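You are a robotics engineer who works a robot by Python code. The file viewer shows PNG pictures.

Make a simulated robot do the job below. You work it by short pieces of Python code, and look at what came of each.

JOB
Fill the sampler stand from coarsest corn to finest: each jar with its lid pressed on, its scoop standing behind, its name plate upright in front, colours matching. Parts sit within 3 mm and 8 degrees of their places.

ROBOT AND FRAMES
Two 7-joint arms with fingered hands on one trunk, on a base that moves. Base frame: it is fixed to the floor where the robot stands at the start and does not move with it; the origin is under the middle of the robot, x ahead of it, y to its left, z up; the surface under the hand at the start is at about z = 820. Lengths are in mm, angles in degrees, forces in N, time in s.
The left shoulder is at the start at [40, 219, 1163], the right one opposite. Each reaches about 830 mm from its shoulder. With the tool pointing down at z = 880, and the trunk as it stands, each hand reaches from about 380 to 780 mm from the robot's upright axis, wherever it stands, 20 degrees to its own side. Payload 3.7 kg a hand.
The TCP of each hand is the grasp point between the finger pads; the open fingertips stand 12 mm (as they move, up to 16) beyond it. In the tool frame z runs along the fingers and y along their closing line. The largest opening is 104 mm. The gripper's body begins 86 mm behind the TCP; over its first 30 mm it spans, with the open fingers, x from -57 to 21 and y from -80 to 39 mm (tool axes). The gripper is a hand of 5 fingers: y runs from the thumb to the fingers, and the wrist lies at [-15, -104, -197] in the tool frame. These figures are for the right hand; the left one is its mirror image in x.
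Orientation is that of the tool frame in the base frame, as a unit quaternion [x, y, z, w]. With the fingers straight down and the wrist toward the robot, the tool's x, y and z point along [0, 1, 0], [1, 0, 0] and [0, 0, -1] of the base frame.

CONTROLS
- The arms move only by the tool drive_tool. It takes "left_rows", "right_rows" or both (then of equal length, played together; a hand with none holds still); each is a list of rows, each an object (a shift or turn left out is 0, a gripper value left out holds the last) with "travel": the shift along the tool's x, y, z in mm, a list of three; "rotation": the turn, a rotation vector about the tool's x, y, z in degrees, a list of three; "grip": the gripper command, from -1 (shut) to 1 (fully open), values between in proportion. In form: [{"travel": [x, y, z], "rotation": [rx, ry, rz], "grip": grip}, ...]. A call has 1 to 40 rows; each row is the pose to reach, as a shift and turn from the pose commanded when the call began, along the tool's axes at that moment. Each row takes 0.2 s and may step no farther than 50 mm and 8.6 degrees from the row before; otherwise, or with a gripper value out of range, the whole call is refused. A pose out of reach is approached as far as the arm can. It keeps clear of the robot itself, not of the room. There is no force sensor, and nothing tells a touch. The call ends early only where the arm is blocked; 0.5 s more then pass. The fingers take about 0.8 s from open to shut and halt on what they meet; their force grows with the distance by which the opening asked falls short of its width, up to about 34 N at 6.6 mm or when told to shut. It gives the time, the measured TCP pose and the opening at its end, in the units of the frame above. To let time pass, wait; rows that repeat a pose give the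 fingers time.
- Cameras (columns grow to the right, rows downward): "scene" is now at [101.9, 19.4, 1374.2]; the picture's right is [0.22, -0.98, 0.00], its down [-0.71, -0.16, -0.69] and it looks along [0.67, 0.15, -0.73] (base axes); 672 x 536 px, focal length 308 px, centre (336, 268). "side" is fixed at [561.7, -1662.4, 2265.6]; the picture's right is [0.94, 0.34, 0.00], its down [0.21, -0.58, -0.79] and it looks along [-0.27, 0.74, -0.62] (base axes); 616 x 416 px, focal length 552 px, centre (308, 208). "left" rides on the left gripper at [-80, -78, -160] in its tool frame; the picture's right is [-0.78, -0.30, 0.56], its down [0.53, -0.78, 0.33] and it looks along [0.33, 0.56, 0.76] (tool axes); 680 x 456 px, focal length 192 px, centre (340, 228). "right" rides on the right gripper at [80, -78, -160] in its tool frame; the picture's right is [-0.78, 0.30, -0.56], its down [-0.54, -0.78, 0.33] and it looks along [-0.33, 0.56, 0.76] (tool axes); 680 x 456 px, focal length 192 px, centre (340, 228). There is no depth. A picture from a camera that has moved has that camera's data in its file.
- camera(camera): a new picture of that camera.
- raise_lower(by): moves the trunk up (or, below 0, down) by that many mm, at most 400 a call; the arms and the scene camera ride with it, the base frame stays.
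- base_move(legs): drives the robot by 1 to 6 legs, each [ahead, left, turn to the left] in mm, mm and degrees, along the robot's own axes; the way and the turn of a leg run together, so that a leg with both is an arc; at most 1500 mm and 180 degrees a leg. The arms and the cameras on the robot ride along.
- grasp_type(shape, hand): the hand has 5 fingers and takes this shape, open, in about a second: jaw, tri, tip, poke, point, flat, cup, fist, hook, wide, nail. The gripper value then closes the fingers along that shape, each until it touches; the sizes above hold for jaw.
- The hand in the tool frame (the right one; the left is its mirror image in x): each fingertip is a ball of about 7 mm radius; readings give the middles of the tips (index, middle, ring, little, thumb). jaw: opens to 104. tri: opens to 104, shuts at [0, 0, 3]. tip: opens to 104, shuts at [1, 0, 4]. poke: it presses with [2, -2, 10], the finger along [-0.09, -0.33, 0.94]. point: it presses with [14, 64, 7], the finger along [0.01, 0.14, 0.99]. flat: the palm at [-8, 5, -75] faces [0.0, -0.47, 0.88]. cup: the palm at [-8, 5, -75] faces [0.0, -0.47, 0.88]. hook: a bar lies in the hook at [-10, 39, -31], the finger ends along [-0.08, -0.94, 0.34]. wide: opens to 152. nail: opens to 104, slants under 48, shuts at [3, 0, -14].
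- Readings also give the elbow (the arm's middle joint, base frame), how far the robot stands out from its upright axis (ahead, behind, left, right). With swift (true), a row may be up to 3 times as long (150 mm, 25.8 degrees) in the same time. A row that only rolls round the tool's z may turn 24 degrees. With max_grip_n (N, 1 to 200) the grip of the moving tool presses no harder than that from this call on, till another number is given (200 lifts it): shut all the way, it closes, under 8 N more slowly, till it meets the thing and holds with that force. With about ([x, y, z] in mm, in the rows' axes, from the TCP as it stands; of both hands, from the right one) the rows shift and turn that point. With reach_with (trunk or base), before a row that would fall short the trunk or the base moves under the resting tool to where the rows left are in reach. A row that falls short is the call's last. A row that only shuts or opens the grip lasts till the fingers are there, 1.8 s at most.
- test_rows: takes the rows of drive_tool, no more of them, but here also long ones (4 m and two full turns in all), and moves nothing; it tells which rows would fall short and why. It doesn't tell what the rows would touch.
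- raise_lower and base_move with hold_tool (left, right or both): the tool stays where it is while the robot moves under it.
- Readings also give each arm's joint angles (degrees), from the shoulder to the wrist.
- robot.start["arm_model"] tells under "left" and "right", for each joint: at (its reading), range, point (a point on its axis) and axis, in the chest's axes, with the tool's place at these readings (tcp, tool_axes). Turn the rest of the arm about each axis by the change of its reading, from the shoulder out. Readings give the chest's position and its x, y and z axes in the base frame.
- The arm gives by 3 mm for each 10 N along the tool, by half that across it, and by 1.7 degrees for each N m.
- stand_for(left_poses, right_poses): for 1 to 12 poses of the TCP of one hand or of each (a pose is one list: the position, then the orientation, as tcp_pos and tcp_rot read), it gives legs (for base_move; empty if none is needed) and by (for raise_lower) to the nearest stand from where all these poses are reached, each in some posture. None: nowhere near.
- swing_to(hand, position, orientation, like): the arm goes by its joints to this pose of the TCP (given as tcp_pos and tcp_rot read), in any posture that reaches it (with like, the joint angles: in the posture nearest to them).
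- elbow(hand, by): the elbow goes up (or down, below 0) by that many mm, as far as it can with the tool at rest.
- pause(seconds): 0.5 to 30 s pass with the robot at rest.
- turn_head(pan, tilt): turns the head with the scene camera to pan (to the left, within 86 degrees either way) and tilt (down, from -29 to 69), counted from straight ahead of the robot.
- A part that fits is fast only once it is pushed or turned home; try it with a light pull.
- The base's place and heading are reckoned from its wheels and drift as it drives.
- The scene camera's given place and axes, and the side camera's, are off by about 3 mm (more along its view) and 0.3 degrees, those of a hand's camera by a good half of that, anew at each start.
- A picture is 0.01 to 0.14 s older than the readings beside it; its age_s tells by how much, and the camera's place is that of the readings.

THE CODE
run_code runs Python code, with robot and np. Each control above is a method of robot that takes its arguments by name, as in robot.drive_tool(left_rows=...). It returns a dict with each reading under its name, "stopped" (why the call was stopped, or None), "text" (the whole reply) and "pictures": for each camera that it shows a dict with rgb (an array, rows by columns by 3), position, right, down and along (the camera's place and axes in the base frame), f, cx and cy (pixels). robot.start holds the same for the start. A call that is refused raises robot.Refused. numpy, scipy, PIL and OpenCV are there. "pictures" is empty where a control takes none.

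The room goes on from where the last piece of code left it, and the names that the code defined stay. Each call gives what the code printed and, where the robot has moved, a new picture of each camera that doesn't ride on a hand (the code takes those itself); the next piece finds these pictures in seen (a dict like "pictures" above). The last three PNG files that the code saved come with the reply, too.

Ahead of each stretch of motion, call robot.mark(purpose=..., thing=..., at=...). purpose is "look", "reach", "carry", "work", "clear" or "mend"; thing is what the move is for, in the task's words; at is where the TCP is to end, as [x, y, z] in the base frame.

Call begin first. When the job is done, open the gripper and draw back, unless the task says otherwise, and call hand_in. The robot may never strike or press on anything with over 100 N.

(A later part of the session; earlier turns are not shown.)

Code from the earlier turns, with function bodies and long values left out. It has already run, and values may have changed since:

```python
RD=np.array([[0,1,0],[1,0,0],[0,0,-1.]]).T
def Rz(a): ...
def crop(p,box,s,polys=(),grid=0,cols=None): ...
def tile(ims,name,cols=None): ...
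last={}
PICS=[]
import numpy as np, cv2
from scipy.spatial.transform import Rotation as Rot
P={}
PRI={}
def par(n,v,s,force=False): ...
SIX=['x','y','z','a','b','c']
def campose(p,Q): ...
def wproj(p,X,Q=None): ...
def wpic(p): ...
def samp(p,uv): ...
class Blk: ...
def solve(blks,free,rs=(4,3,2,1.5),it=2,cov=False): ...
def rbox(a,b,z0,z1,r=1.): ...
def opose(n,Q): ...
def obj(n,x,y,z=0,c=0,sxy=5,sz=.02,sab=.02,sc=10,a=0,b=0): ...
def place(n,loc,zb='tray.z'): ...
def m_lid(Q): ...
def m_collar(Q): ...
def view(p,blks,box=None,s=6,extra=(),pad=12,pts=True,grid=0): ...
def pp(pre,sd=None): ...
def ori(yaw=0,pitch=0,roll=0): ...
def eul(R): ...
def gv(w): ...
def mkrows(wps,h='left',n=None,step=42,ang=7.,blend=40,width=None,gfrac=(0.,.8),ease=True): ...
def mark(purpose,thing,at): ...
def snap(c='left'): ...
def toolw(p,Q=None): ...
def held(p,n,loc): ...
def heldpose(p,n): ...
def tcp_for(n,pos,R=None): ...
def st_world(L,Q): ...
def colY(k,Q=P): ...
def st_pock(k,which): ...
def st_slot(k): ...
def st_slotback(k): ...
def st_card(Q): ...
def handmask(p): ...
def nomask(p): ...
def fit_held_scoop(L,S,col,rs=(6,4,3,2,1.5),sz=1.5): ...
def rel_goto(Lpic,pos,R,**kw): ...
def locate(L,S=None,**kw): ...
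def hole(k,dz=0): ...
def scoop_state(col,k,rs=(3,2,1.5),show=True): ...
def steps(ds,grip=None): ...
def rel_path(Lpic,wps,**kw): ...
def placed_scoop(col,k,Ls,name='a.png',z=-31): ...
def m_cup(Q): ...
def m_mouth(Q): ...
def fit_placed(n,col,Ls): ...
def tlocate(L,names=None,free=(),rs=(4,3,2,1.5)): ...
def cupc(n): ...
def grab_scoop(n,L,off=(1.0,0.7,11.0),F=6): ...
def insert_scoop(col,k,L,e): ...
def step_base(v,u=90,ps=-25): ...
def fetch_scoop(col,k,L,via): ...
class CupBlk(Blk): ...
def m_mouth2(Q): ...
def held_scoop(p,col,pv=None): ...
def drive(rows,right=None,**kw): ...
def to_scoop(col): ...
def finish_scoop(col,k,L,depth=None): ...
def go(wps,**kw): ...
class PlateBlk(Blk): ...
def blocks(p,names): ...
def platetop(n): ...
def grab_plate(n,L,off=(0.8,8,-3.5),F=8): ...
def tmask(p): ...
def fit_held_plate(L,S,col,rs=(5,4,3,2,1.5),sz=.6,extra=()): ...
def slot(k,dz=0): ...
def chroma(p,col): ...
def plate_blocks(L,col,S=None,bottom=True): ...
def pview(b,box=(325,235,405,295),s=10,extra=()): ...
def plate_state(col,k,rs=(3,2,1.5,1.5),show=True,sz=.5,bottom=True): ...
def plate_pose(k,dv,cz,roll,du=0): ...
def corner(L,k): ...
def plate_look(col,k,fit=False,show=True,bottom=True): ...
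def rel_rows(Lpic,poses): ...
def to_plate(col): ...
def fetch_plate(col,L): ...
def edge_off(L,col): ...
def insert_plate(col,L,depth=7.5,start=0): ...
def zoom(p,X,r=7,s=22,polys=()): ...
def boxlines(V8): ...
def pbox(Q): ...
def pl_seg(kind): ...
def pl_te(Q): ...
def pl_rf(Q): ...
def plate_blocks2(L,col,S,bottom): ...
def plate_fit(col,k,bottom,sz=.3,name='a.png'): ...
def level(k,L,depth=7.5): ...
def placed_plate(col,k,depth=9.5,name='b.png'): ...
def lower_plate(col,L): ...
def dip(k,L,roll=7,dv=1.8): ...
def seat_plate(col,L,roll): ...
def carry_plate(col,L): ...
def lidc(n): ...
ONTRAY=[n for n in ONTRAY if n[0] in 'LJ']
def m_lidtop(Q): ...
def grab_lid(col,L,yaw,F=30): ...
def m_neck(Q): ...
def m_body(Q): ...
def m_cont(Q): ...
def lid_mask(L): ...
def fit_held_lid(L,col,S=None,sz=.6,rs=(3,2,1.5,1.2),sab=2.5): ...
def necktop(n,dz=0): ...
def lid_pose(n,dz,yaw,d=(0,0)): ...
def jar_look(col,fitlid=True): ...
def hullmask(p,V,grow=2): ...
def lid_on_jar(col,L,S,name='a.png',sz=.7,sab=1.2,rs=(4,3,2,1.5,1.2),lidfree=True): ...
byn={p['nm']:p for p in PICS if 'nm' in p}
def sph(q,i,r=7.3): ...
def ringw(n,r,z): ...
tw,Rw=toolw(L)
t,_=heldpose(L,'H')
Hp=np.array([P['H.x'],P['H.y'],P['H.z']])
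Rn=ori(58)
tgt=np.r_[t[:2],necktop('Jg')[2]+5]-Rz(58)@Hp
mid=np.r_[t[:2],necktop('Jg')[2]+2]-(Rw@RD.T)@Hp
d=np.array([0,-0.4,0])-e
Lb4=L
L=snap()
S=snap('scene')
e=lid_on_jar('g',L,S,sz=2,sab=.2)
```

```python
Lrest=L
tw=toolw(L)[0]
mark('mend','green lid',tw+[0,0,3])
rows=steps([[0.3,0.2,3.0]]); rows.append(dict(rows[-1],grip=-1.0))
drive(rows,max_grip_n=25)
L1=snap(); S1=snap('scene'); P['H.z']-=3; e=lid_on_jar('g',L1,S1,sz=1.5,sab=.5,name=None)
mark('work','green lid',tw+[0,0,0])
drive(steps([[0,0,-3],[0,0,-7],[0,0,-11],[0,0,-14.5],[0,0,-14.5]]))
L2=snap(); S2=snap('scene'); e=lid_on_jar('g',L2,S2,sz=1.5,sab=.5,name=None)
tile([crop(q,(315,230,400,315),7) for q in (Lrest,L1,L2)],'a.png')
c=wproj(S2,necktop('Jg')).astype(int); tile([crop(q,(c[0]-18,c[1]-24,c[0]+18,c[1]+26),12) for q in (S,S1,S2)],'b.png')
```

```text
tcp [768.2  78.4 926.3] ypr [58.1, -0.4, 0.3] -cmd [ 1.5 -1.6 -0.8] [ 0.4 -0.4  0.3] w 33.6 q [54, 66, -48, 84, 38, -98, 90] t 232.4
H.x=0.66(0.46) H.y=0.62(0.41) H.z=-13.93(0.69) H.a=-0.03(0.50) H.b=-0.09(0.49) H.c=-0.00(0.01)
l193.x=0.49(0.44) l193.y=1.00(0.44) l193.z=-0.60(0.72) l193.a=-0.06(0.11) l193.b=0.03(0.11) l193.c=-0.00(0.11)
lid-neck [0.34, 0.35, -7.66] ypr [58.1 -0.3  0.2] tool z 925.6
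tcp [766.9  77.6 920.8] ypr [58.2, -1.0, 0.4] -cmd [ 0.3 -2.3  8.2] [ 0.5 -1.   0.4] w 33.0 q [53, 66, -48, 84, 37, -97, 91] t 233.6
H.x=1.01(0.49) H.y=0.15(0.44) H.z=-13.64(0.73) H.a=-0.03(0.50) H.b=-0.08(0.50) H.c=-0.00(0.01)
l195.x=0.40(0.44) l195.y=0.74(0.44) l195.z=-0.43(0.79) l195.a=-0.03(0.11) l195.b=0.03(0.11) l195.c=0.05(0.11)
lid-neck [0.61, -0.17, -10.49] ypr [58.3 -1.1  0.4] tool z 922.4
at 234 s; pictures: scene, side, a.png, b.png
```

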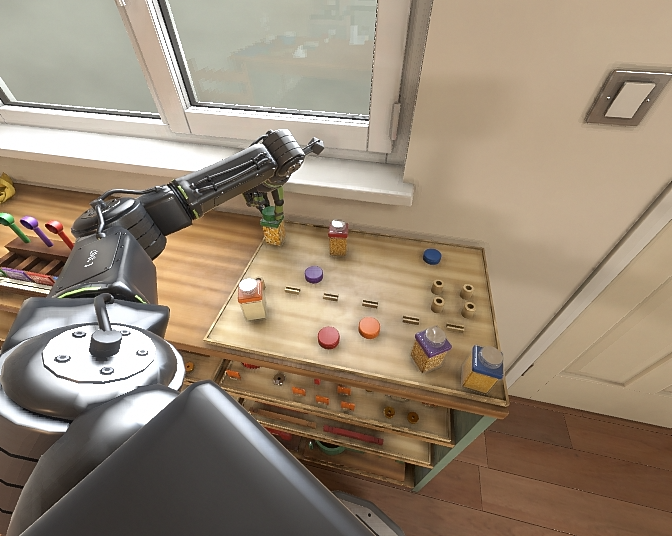

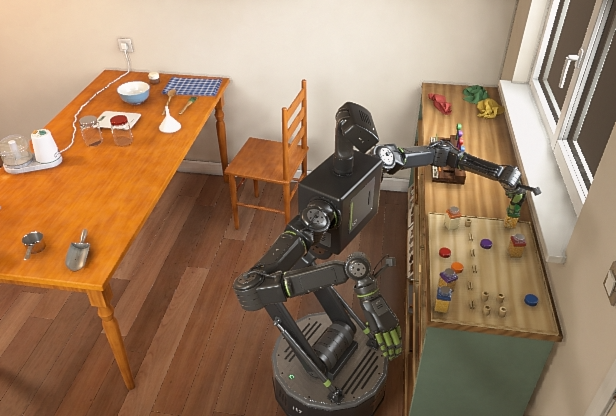

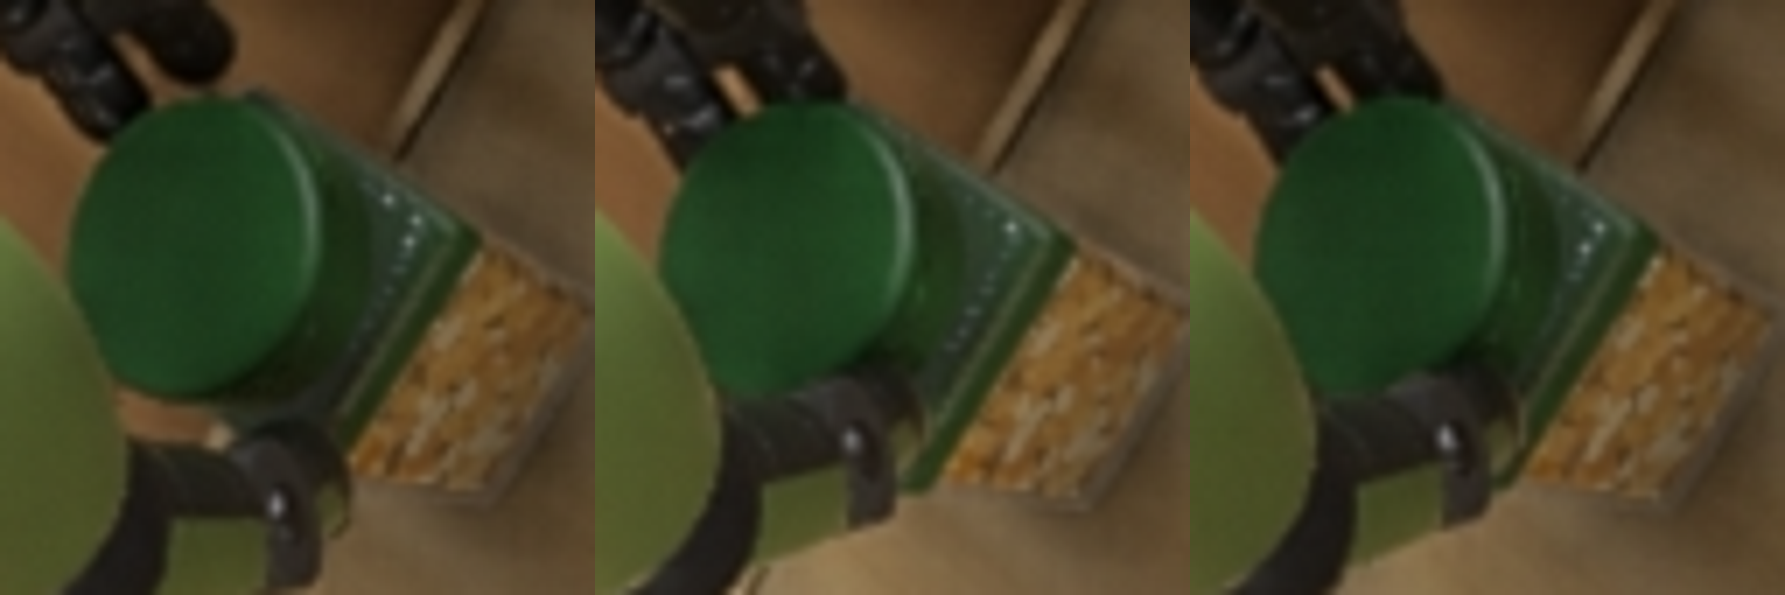

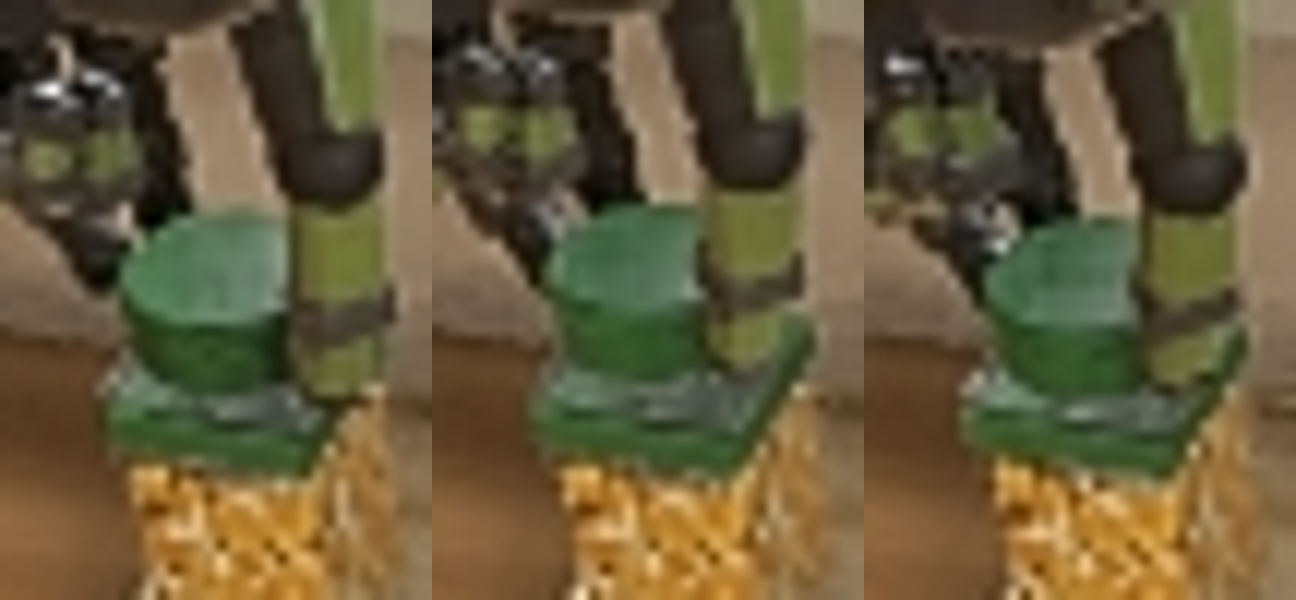

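```python
drive(steps([[0,0.6,-3],[0,1,-6.5],[0,1,-6.5]]))
L3=snap(); S3=snap('scene'); e=lid_on_jar('g',L3,S3,sz=1.5,sab=.5,name=None)
tile([crop(q,(315,230,400,315),7) for q in (Lrest,L2,L3)],'a.png')
tile([crop(q,(c[0]-18,c[1]-24,c[0]+18,c[1]+26),12) for q in (S,S2,S3)],'b.png'); print(last['left_fingertips'])
```

```text
tcp [766.6  77.8 920.6] ypr [58.1, -1.0, 0.1] -cmd [ 0.1 -3.  14.5] [ 0.1 -1.   0.3] w 33.2 q [53, 66, -48, 83, 37, -97, 91] t 234.3
H.x=0.94(0.51) H.y=-0.07(0.46) H.z=-13.47(0.77) H.a=-0.04(0.50) H.b=-0.08(0.50) H.c=-0.00(0.01)
l197.x=0.49(0.44) l197.y=1.04(0.44) l197.z=-0.53(0.84) l197.a=-0.05(0.11) l197.b=0.03(0.11) l197.c=0.03(0.11)
lid-neck [0.37, 0.65, -12.19] ypr [58.  -1.2  0.2] tool z 920.6
[[-8.3, 23.0, 3.9], [8.8, 22.8, 2.5], [25.8, -4.6, -64.8], [37.2, -5.1, -69.7], [-0.4, -25.0, 1.7]]
at 234 s; pictures: scene, side, a.png, b.png
```

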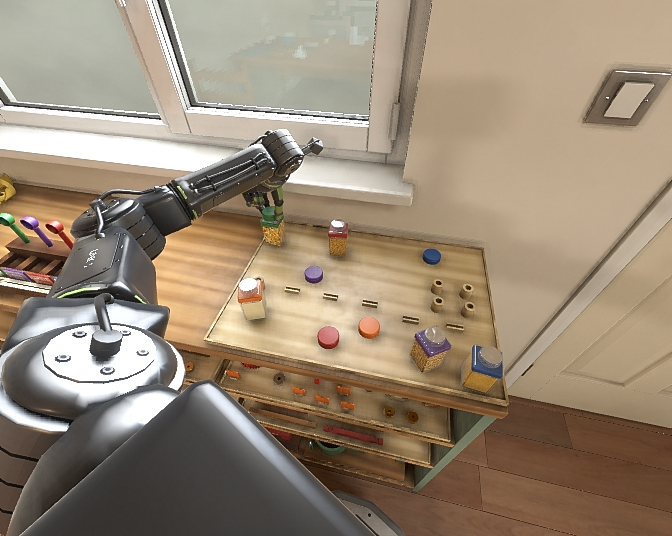

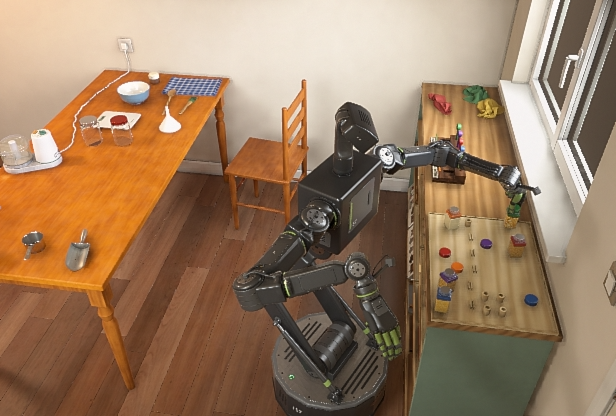

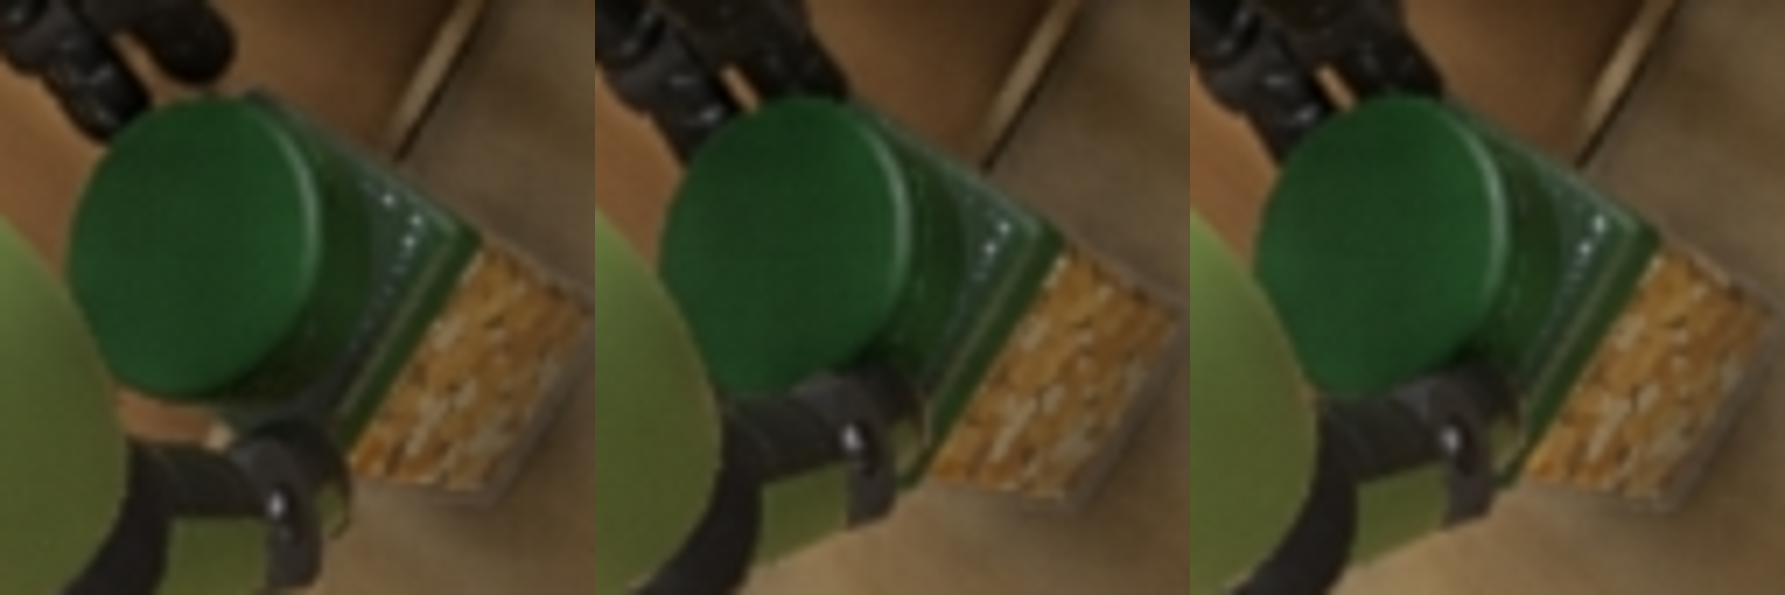

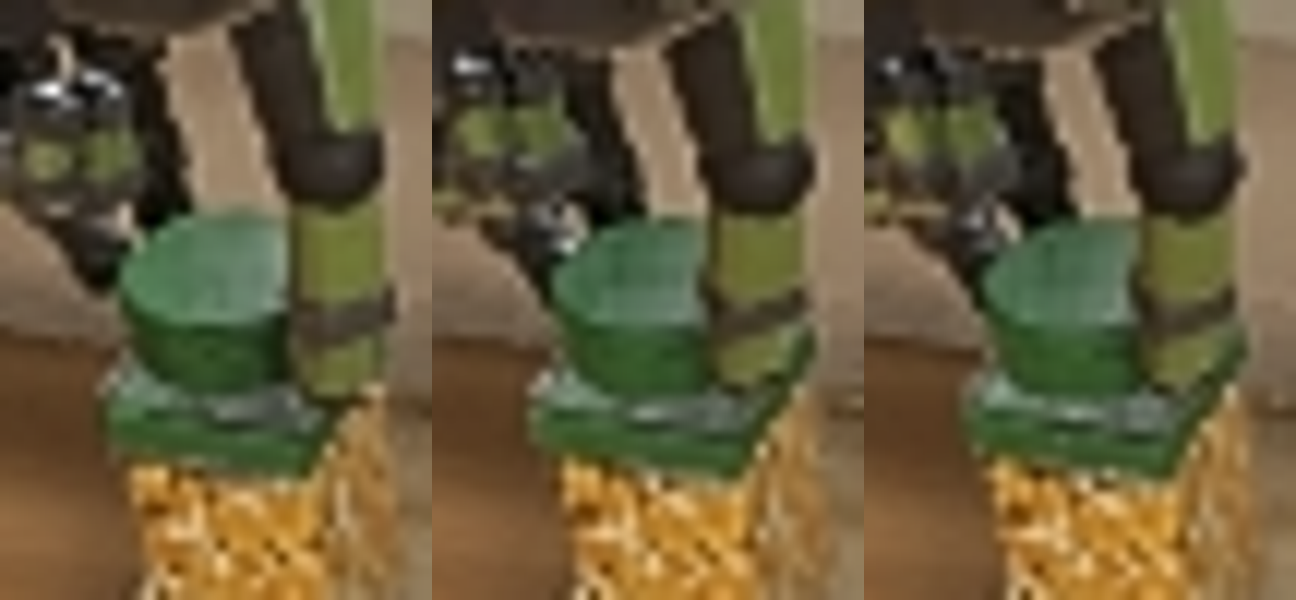

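```python
mark('work','green lid',toolw(L3)[0]+[0,0,9])
drive(steps([[0,-.5,8],[0,-1,15.5],[0,-1,20],[0,-1,24]]))
L4=snap(); S4=snap('scene')
tile([crop(q,(315,230,410,315),7) for q in (L3,L4)],'a.png')
tile([crop(q,(c[0]-18,c[1]-24,c[0]+22,c[1]+40),11) for q in (S3,S4)],'b.png')
```

```text
tcp [767.1  77.1 928.4] ypr [57.7, -0.1, 0.2] -cmd [ 0.2 -2.8 -1.7] [ 0.2 -0.1 -0.1] w 31.9 q [54, 66, -48, 84, 38, -99, 89] t 235.4
at 235 s; pictures: scene, side, a.png, b.png
```

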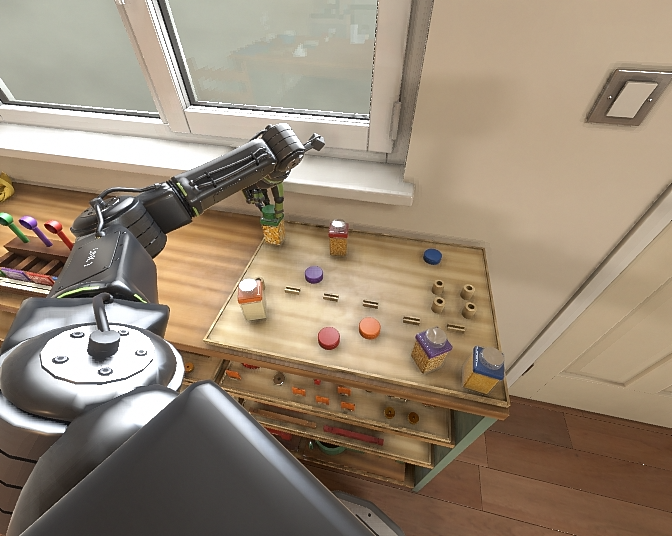

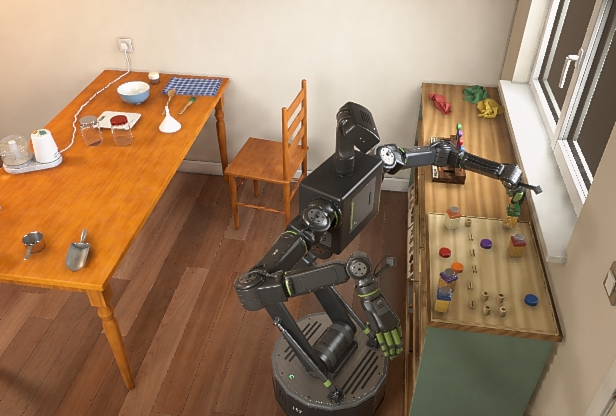

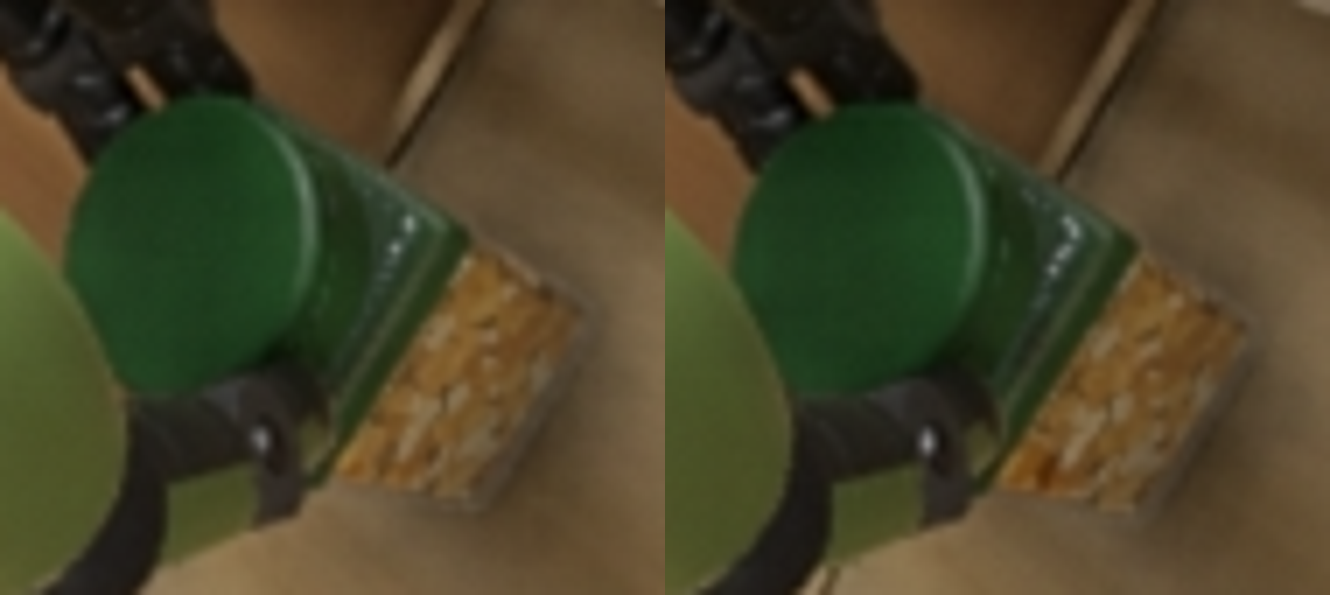

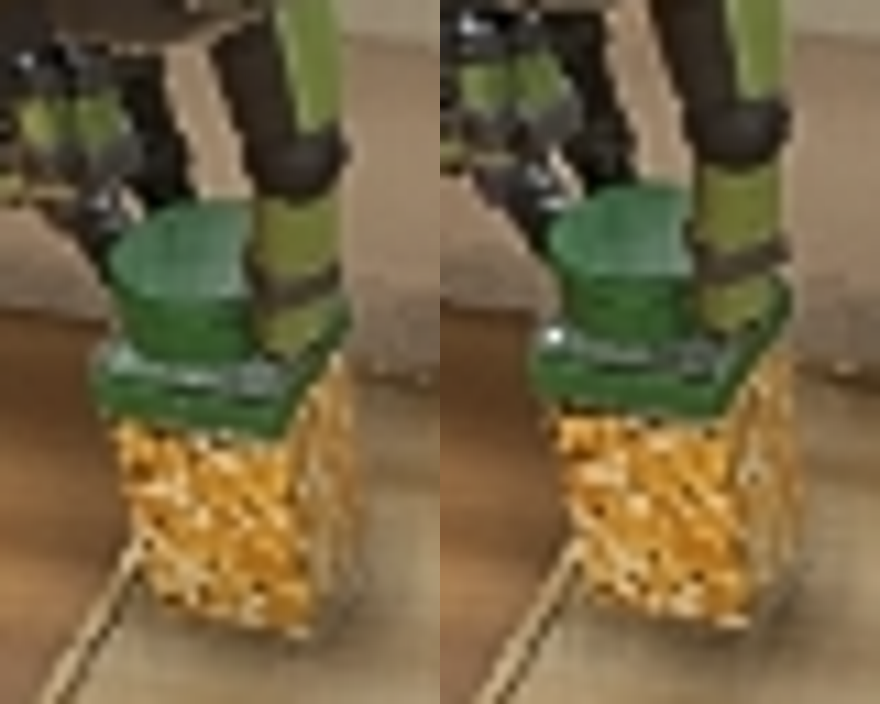

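```python
Lheld,Sheld=L4,S4
def boxw(n,w,z0,z1):
    t,R=opose(n,P); s=w/2; c=np.array([[s,s],[-s,s],[-s,-s],[s,-s],[s,s]])
    f=lambda a:a@R.T+t+[0,0,P['tray.z']]
    return [f(np.c_[c,np.full(5,z0)])]+[f(np.array([[x,y,z0],[x,y,z1]])) for x,y in c[:4]]
ims=[]
for k,n in [('l81','Jp'),('l151','Jo'),('l191','Jg')]:
    q=byn.get(k) or Lrest; uv=wproj(q,np.concatenate(boxw(n,46,0,77))); box=(int(uv[:,0].min()-6),int(uv[:,1].min()-6),int(uv[:,0].max()+6),int(min(456,uv[:,1].max()+6)))
    s=int(680/max(box[2]-box[0],box[3]-box[1]))
    ims.append(crop(wpic(q),box,s,boxw(n,44,0,66)))
tile(ims,'a.png')
for pre in ['st.','pk.','po.']: pp(pre)
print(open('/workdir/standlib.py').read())
```

```text
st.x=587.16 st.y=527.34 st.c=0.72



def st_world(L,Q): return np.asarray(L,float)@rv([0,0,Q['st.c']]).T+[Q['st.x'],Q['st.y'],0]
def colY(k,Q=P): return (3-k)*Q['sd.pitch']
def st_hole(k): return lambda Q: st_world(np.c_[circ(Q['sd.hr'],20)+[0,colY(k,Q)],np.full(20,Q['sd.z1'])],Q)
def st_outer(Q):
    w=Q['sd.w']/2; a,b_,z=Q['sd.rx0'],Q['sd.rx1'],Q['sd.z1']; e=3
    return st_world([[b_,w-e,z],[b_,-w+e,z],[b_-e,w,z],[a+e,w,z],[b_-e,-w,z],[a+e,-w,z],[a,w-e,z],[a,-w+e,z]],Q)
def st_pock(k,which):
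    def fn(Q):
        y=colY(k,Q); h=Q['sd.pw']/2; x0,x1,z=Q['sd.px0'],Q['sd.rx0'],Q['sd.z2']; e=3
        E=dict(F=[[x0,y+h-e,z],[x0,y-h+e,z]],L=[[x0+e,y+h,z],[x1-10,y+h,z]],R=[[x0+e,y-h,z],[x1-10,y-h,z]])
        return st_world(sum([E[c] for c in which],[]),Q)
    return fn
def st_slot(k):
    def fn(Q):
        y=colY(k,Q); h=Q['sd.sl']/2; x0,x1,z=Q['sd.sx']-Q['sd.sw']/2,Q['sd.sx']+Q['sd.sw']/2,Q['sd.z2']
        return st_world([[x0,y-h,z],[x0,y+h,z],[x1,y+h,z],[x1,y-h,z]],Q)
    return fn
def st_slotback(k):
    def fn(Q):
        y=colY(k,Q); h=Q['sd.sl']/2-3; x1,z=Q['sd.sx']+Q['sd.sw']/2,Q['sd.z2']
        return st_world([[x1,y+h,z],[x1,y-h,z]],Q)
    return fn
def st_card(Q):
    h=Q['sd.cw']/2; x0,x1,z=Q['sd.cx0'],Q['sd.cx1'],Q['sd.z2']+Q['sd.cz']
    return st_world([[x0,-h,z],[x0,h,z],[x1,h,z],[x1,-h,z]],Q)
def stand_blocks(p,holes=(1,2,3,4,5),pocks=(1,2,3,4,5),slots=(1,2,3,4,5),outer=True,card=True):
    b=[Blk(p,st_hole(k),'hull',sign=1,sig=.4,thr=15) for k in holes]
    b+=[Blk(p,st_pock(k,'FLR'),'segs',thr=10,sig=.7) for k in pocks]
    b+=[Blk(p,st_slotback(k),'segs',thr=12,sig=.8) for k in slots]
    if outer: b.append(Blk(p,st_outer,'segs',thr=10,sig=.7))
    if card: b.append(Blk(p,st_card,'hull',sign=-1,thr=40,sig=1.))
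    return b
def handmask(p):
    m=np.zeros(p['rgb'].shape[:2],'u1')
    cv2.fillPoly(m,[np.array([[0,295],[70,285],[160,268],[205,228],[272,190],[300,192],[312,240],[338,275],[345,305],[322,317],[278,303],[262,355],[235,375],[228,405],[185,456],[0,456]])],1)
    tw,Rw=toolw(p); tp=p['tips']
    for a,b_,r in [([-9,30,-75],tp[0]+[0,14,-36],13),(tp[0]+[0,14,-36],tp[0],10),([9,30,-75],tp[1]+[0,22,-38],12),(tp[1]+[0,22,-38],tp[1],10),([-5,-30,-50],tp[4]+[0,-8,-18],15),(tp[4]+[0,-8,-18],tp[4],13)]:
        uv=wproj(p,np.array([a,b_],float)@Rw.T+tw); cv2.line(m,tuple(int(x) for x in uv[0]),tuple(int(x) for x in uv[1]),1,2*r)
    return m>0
at 235 s; pictures: a.png
```

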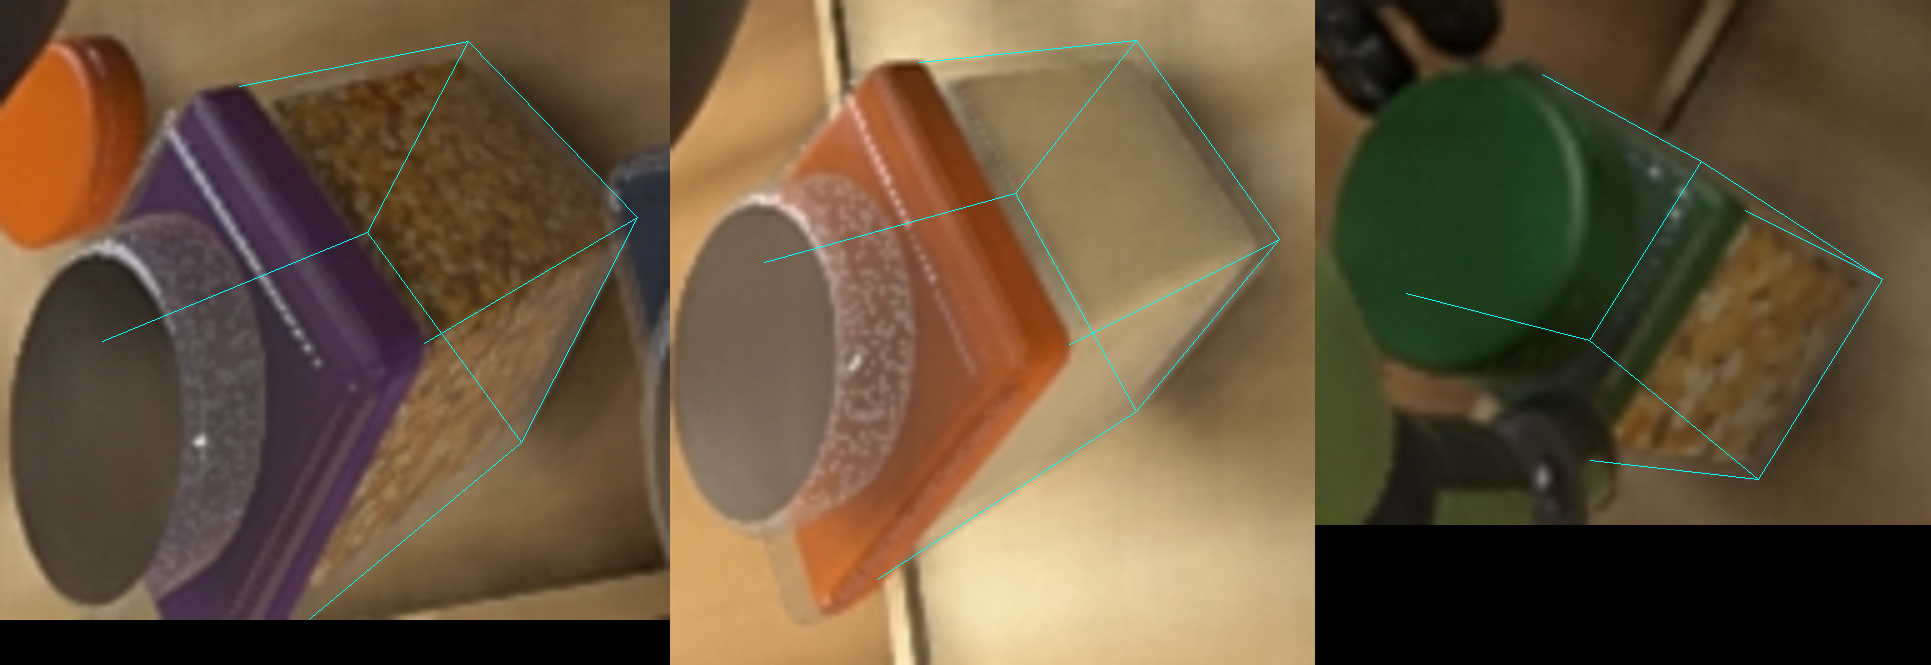

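```python
src='''
def satpic(p):
    q=dict(p); f=cv2.GaussianBlur(p['rgb'].astype('f4'),(0,0),.5); s=(f[...,0]-f[...,2])/(f[...,0]+10)*160
    q['f32']=np.dstack([s,s,s]); return q
def m_ct(Q): return rbox(Q['ct.w'],Q['ct.w'],Q['ct.z0'],62,1.5)
ZL=89.
def jloc(m,dz=0): return lambda Q: m(Q)+[0,0,dz-ZL]
def jarpose(L):
    t,R=heldpose(L,'G'); return t-ZL*R[:,2],R
def tcp_jar(bottom,yaw,R=None):
    R=Rz(yaw) if R is None else R
    return tcp_for('G',np.array(bottom,float)+ZL*R[:,2],R)
def cpb(q,bs): return [type('B',(),dict(p=q,fn=staticmethod(x.fn),kind=x.kind,i=x.i,e=getattr(x,'e',None)))() for x in bs]
'''
open('/workdir/jarlib.py','w').write(src); exec(src)
byn={p['nm']:p for p in PICS if 'nm' in p}
par('ct.w',40.5,1.5,True); par('ct.z0',3,2,True)
bs=[];ims=[]
for k,n in [('l81','Jp'),('l83','Jp'),('l191','Jg'),('l187','Jg'),('l169','Jg')]:
    q=satpic(byn[k]); q['mask']=hullmask(q,place(n,m_collar)(P),3)|handmask(q); bs.append(Blk(q,place(n,m_ct),'hull',sign=-1,thr=5,sig=.5))
sd=solve(bs,lambda k:k.startswith('ct.'),rs=(3,2,1.5)); pp('ct.',sd)
for b in bs[::2]:
    ims.append(view(byn[b.p['nm']],cpb(byn[b.p['nm']],[b]),None,7,pad=6))
tile(ims,'a.png')
for b in bs: r=b.res(P)*b.sig; print(len(r),r.mean().round(2),r.std().round(2))
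```

```text
ct.w=40.70(0.06) ct.z0=3.03(0.17)
116 -0.15 0.59
89 0.09 0.45
41 0.63 0.71
38 0.56 0.61
35 0.33 0.64
at 235 s; pictures: a.png
```

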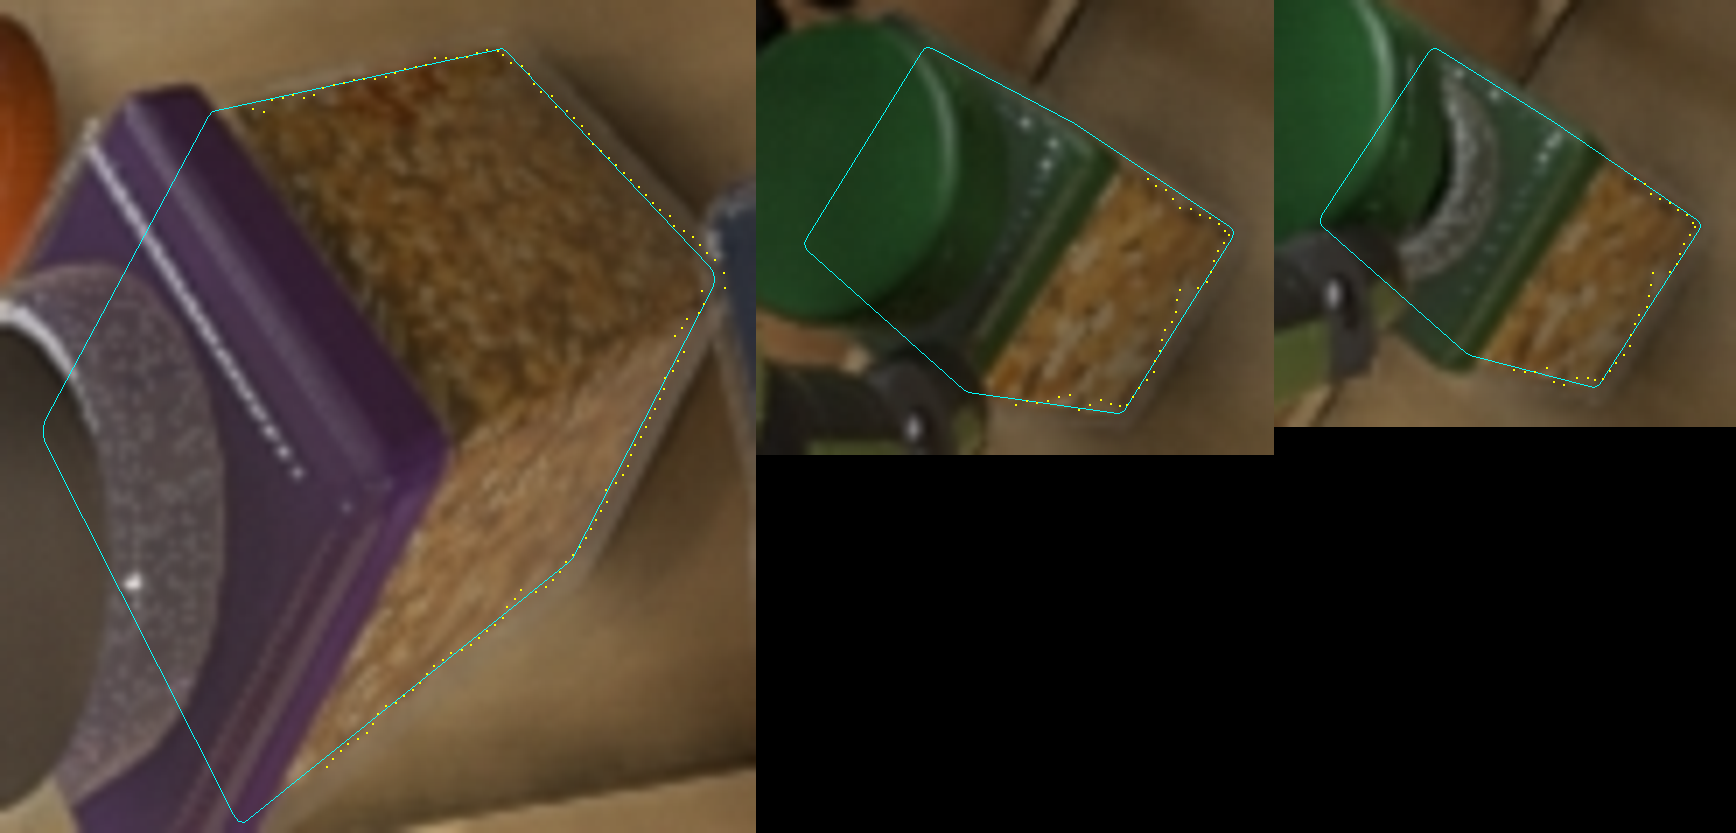

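```python
src='''
def facepts(w,z0,z1,cl,st=1.2,ext=0):
    out=[]
    for a in range(4):
        R=Rz(90*a); n=R@[1,0,0]; v=cl-n*w/2-[0,0,(z0+z1)/2]
        if v@n/np.linalg.norm(v)>.15:
            y,z=np.meshgrid(np.arange(-w/2-ext,w/2+ext+.01,st),np.arange(z0,z1,st*1.8)); out.append(np.c_[np.full(y.size,w/2),y.ravel(),z.ravel()]@R.T)
    return np.concatenate(out)
def blurpic(p,s): q=dict(p); q['f32']=cv2.GaussianBlur(p['rgb'].astype('f4'),(0,0),s); return q
def inmask(m,uv):
    H,W=m.shape; e=np.clip(uv.astype(int),0,[W-1,H-1]); return m[e[:,1],e[:,0]]
class Photo:
    kind='pt'
    def __init__(s,p,ref,sig=14): s.p=p; s.ref=ref; s.sig=sig; s.X=ref['X']; s.fn=held(p,'G',lambda Q:s.X-[0,0,ZL]); s.i=s.X; s.e=np.zeros((0,2))
    def meas(s,r):
        b=max(.5,r/3); s.q=blurpic(s.p,b); s.c0=samp(blurpic(s.ref['p'],b),s.ref['uv'])
        c=samp(s.q,wproj(s.p,s.fn(P))); s.g=s.c0.mean(0)/c.mean(0)
    def res(s,Q):
        c=samp(s.q,wproj(s.p,s.fn(Q),Q))*s.g; d=c-s.c0; d=d-d.mean(0)
        return np.r_[d.mean(1)*1.5,(d[:,0]-d[:,2])*.7]/s.sig
def jar_ref(L,n):
    t,R=opose(n,P); t=t+[0,0,P['tray.z']]; cl=R.T@(campose(L,P)[0]-t)
    X=facepts(P['ct.w'],1.5,62,cl,ext=.6); uv=wproj(L,X@R.T+t)
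    X=X[~inmask(hullmask(L,place(n,m_collar)(P),0)|handmask(L),uv)]
    tw,Rw=toolw(L); U=Rw@RD.T; tg=U.T@(t+[0,0,ZL]-tw); M=U.T@R; yaw=np.degrees(np.arctan2(M[1,0],M[0,0])); ab=np.degrees(Rot.from_matrix(M@Rz(yaw).T).as_rotvec())
    obj('G',*tg,c=yaw,a=ab[0],b=ab[1],sxy=1,sz=.6,sab=3,sc=2)
    return dict(p=L,X=X,uv=wproj(L,X@R.T+t),G={k:P['G.'+k] for k in SIX})
def jar_blocks(L,col,ref,sig=14):
    Vl=held(L,'G',jloc(m_lid,82))(P); Vc=held(L,'G',jloc(m_collar))(P)
    Lj=chroma(L,col); Lj['mask']=lid_mask(L)|handmask(L)|hullmask(L,Vl,2)
    Ll=chroma(L,col); Ll['mask']=lid_mask(L)|hullmask(L,Vc,3)
    return [Blk(Lj,held(L,'G',jloc(m_collar)),'hull',sign=-1,thr=4,sig=.5),Blk(Ll,held(L,'G',jloc(m_lid,82)),'hull',sign=-1,thr=3,sig=.7),Photo(L,ref,sig)]
def fit_jar(L,col,ref,rs=(4,3,2,1.5,1.2),sxy=.8,sz=.4):
    for k,s in zip(SIX,(sxy,sxy,sz,3,3,2)): PRI['G.'+k]=(P['G.'+k],s)
    b=jar_blocks(L,col,ref); sd=solve(b,lambda k:k.startswith('G.'),rs=rs,it=3); pp('G.',sd)
    t,R=opose('G',P); print('  bottom in hand',(t-ZL*R[:,2]).round(2),'photo rms',(b[2].res(P).std()*b[2].sig).round(1)); return b
def jar_lines(L,w=44):
    t,R=jarpose(L); s=w/2; c=np.array([[s,s],[-s,s],[-s,-s],[s,-s],[s,s]]); return [np.c_[c,np.zeros(5)]@R.T+t]
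'''
open('/workdir/jarlib.py','a').write(src); exec(src)
REF=jar_ref(L2,'Jg'); pp('G.'); print(len(REF['X']))
for q in (L2,L3,Lheld):
    b=fit_jar(q,'g',REF)
tile([view(Lheld,cpb(Lheld,b[:2]),(315,230,415,315),9,jar_lines(Lheld))],'a.png')
t,R=jarpose(Lheld); print(t,eul(R@RD))
```

```text
G.x=0.92 G.y=0.69 G.z=-7.27 G.a=0.67 G.b=0.84 G.c=-60.35
964
G.x=0.92(0.16) G.y=0.58(0.18) G.z=-7.07(0.31) G.a=0.72(0.18) G.b=0.90(0.13) G.c=-60.27(0.22)
  bottom in hand [ -0.5   1.7 -96. ] photo rms 0.2
G.x=0.79(0.17) G.y=0.25(0.18) G.z=-6.80(0.32) G.a=0.98(0.19) G.b=0.63(0.15) G.c=-59.95(0.23)
  bottom in hand [ -0.2   1.8 -95.8] photo rms 2.6
G.x=0.31(0.17) G.y=0.52(0.18) G.z=-7.09(0.32) G.a=1.56(0.19) G.b=1.88(0.14) G.c=-60.03(0.23)
  bottom in hand [ -2.6   2.9 -96. ] photo rms 4.2
[764.   77.9 832.2] [-2.3  2.4 -0.4]
at 235 s; pictures: a.png
```

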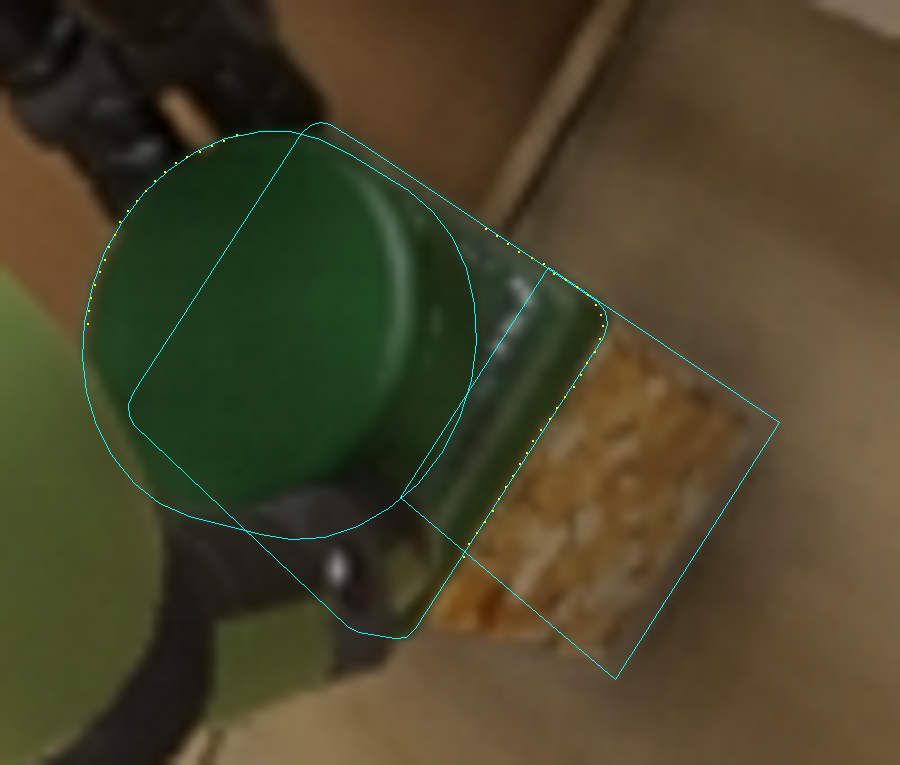

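```python
def pock(k,z=836,dx=0): return st_world([[-50+dx,colY(k),z]],P)[0]
print([pock(k).round(1) for k in range(1,6)]); pp('sd.')
ONTRAY.remove('Jg'); print(ONTRAY)
tp,Rp=tcp_jar(pock(1),P['st.c']); print(tp,eul(Rp))
for dv in (132,110):
    rows=mkrows([([760,85,955],None),([650,170,1005],Rp),([560,330-dv+60,1005],None),([522,470-dv,1003],None),(tp+[-6,-dv,60],None),(tp+[0,-dv,0],None)],step=46,blend=30)
    print(dv,len(rows),robot.test_rows(left_rows=rows)['text'][:500])
```

```text
[array([535.5, 662.7, 836. ]), array([536.3, 594.7, 836. ]), array([537.2, 526.7, 836. ]), array([538. , 458.7, 836. ]), array([538.9, 390.8, 836. ])]
sd.pitch=67.99 sd.hr=6.12 sd.z1=868.36 sd.z2=850.09 sd.w=355.57 sd.rx0=-26.46 sd.rx1=19.83 sd.pw=47.49 sd.px0=-73.53 sd.sx=-95.25 sd.sw=5.60 sd.sl=57.40 sd.cw=351.35 sd.cx0=-120.63 sd.cx1=-99.62 sd.cz=-1.32
['Lr', 'Lo', 'Lp', 'Lb', 'Jo', 'Jr', 'Jp', 'Jb']
[535.5 662.  932.1] [60.7 -2.3  0.9]
132 17 every row is in reach
left fingertips at the last pose, as now bent (base frame): [[431.0, 649.0, 928.0], [414.0, 653.0, 927.0], [388.0, 631.0, 996.0], [376.0, 633.0, 1001.0], [409.0, 603.0, 927.0]]
110 18 every row is in reach
left fingertips at the last pose, as now bent (base frame): [[427.0, 670.0, 928.0], [409.0, 674.0, 927.0], [384.0, 652.0, 996.0], [372.0, 655.0, 1001.0], [404.0, 625.0, 927.0]]
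at 235 s; pictures: scene, side
```

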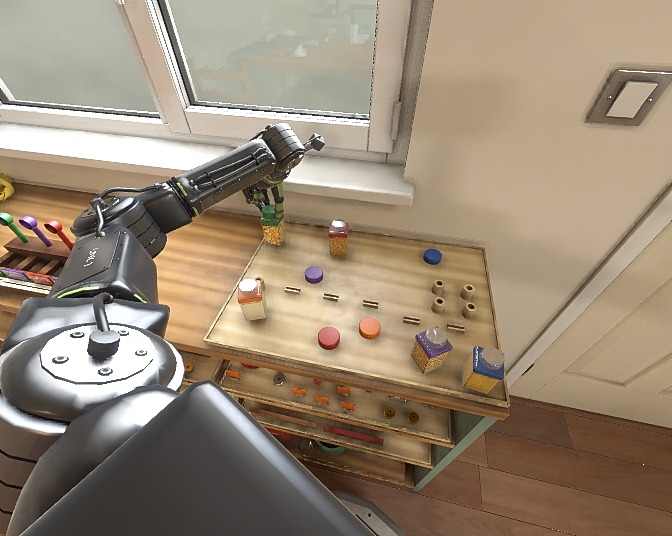

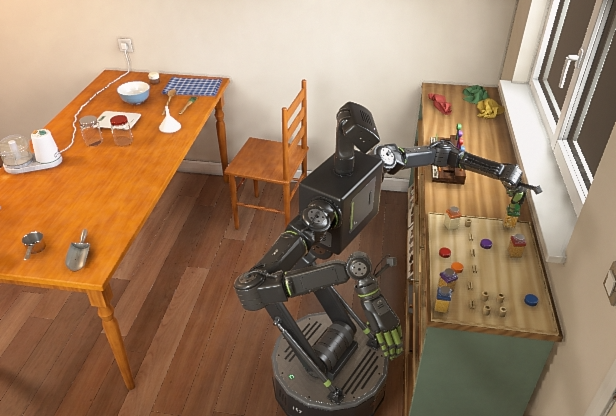

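```python
mark('carry','green jar',tp)
ok=go([([758,80,958],None),([650,180,1008],Rp)],step=36)
if ok:
    L=snap(); fit_jar(L,'g',REF)
    S=step_base(-105)
    L=snap(); b=fit_jar(L,'g',REF)
    tile([crop(L,(0,0,680,456),2)],'a.png')
```

```text
tcp [ 648.6  181.6 1007.1] ypr [61.0, -2.1, 0.7] -cmd [-1.2 -1.3 -2.3] [0.  0.1 0.1] w 31.4 q [46, 102, -46, 109, 60, -91, 98] t 238.3
G.x=1.09(0.17) G.y=0.72(0.18) G.z=-7.47(0.32) G.a=1.60(0.18) G.b=2.48(0.15) G.c=-60.41(0.22)
  bottom in hand [ -2.8   3.2 -96.3] photo rms 8.1
base [  88.3 -107.5] -24.7 t 243.1
e6.u=-2.55 e6.v=2.86 e6.t=-0.48
tcp [ 646.7  309.5 1007.3] ypr [61.23, -2.31, 0.61] w 31.9 q [45.6, 102.1, -45.9, 109.1, 59.6, -91.0, 97.6] elb [ 325.   371.4 1213.7] t 243.1
G.x=1.09(0.15) G.y=1.52(0.18) G.z=-8.52(0.32) G.a=1.70(0.16) G.b=1.87(0.13) G.c=-60.71(0.20)
  bottom in hand [ -1.8   4.2 -97.4] photo rms 9.4
at 243 s; pictures: scene, side, a.png
```

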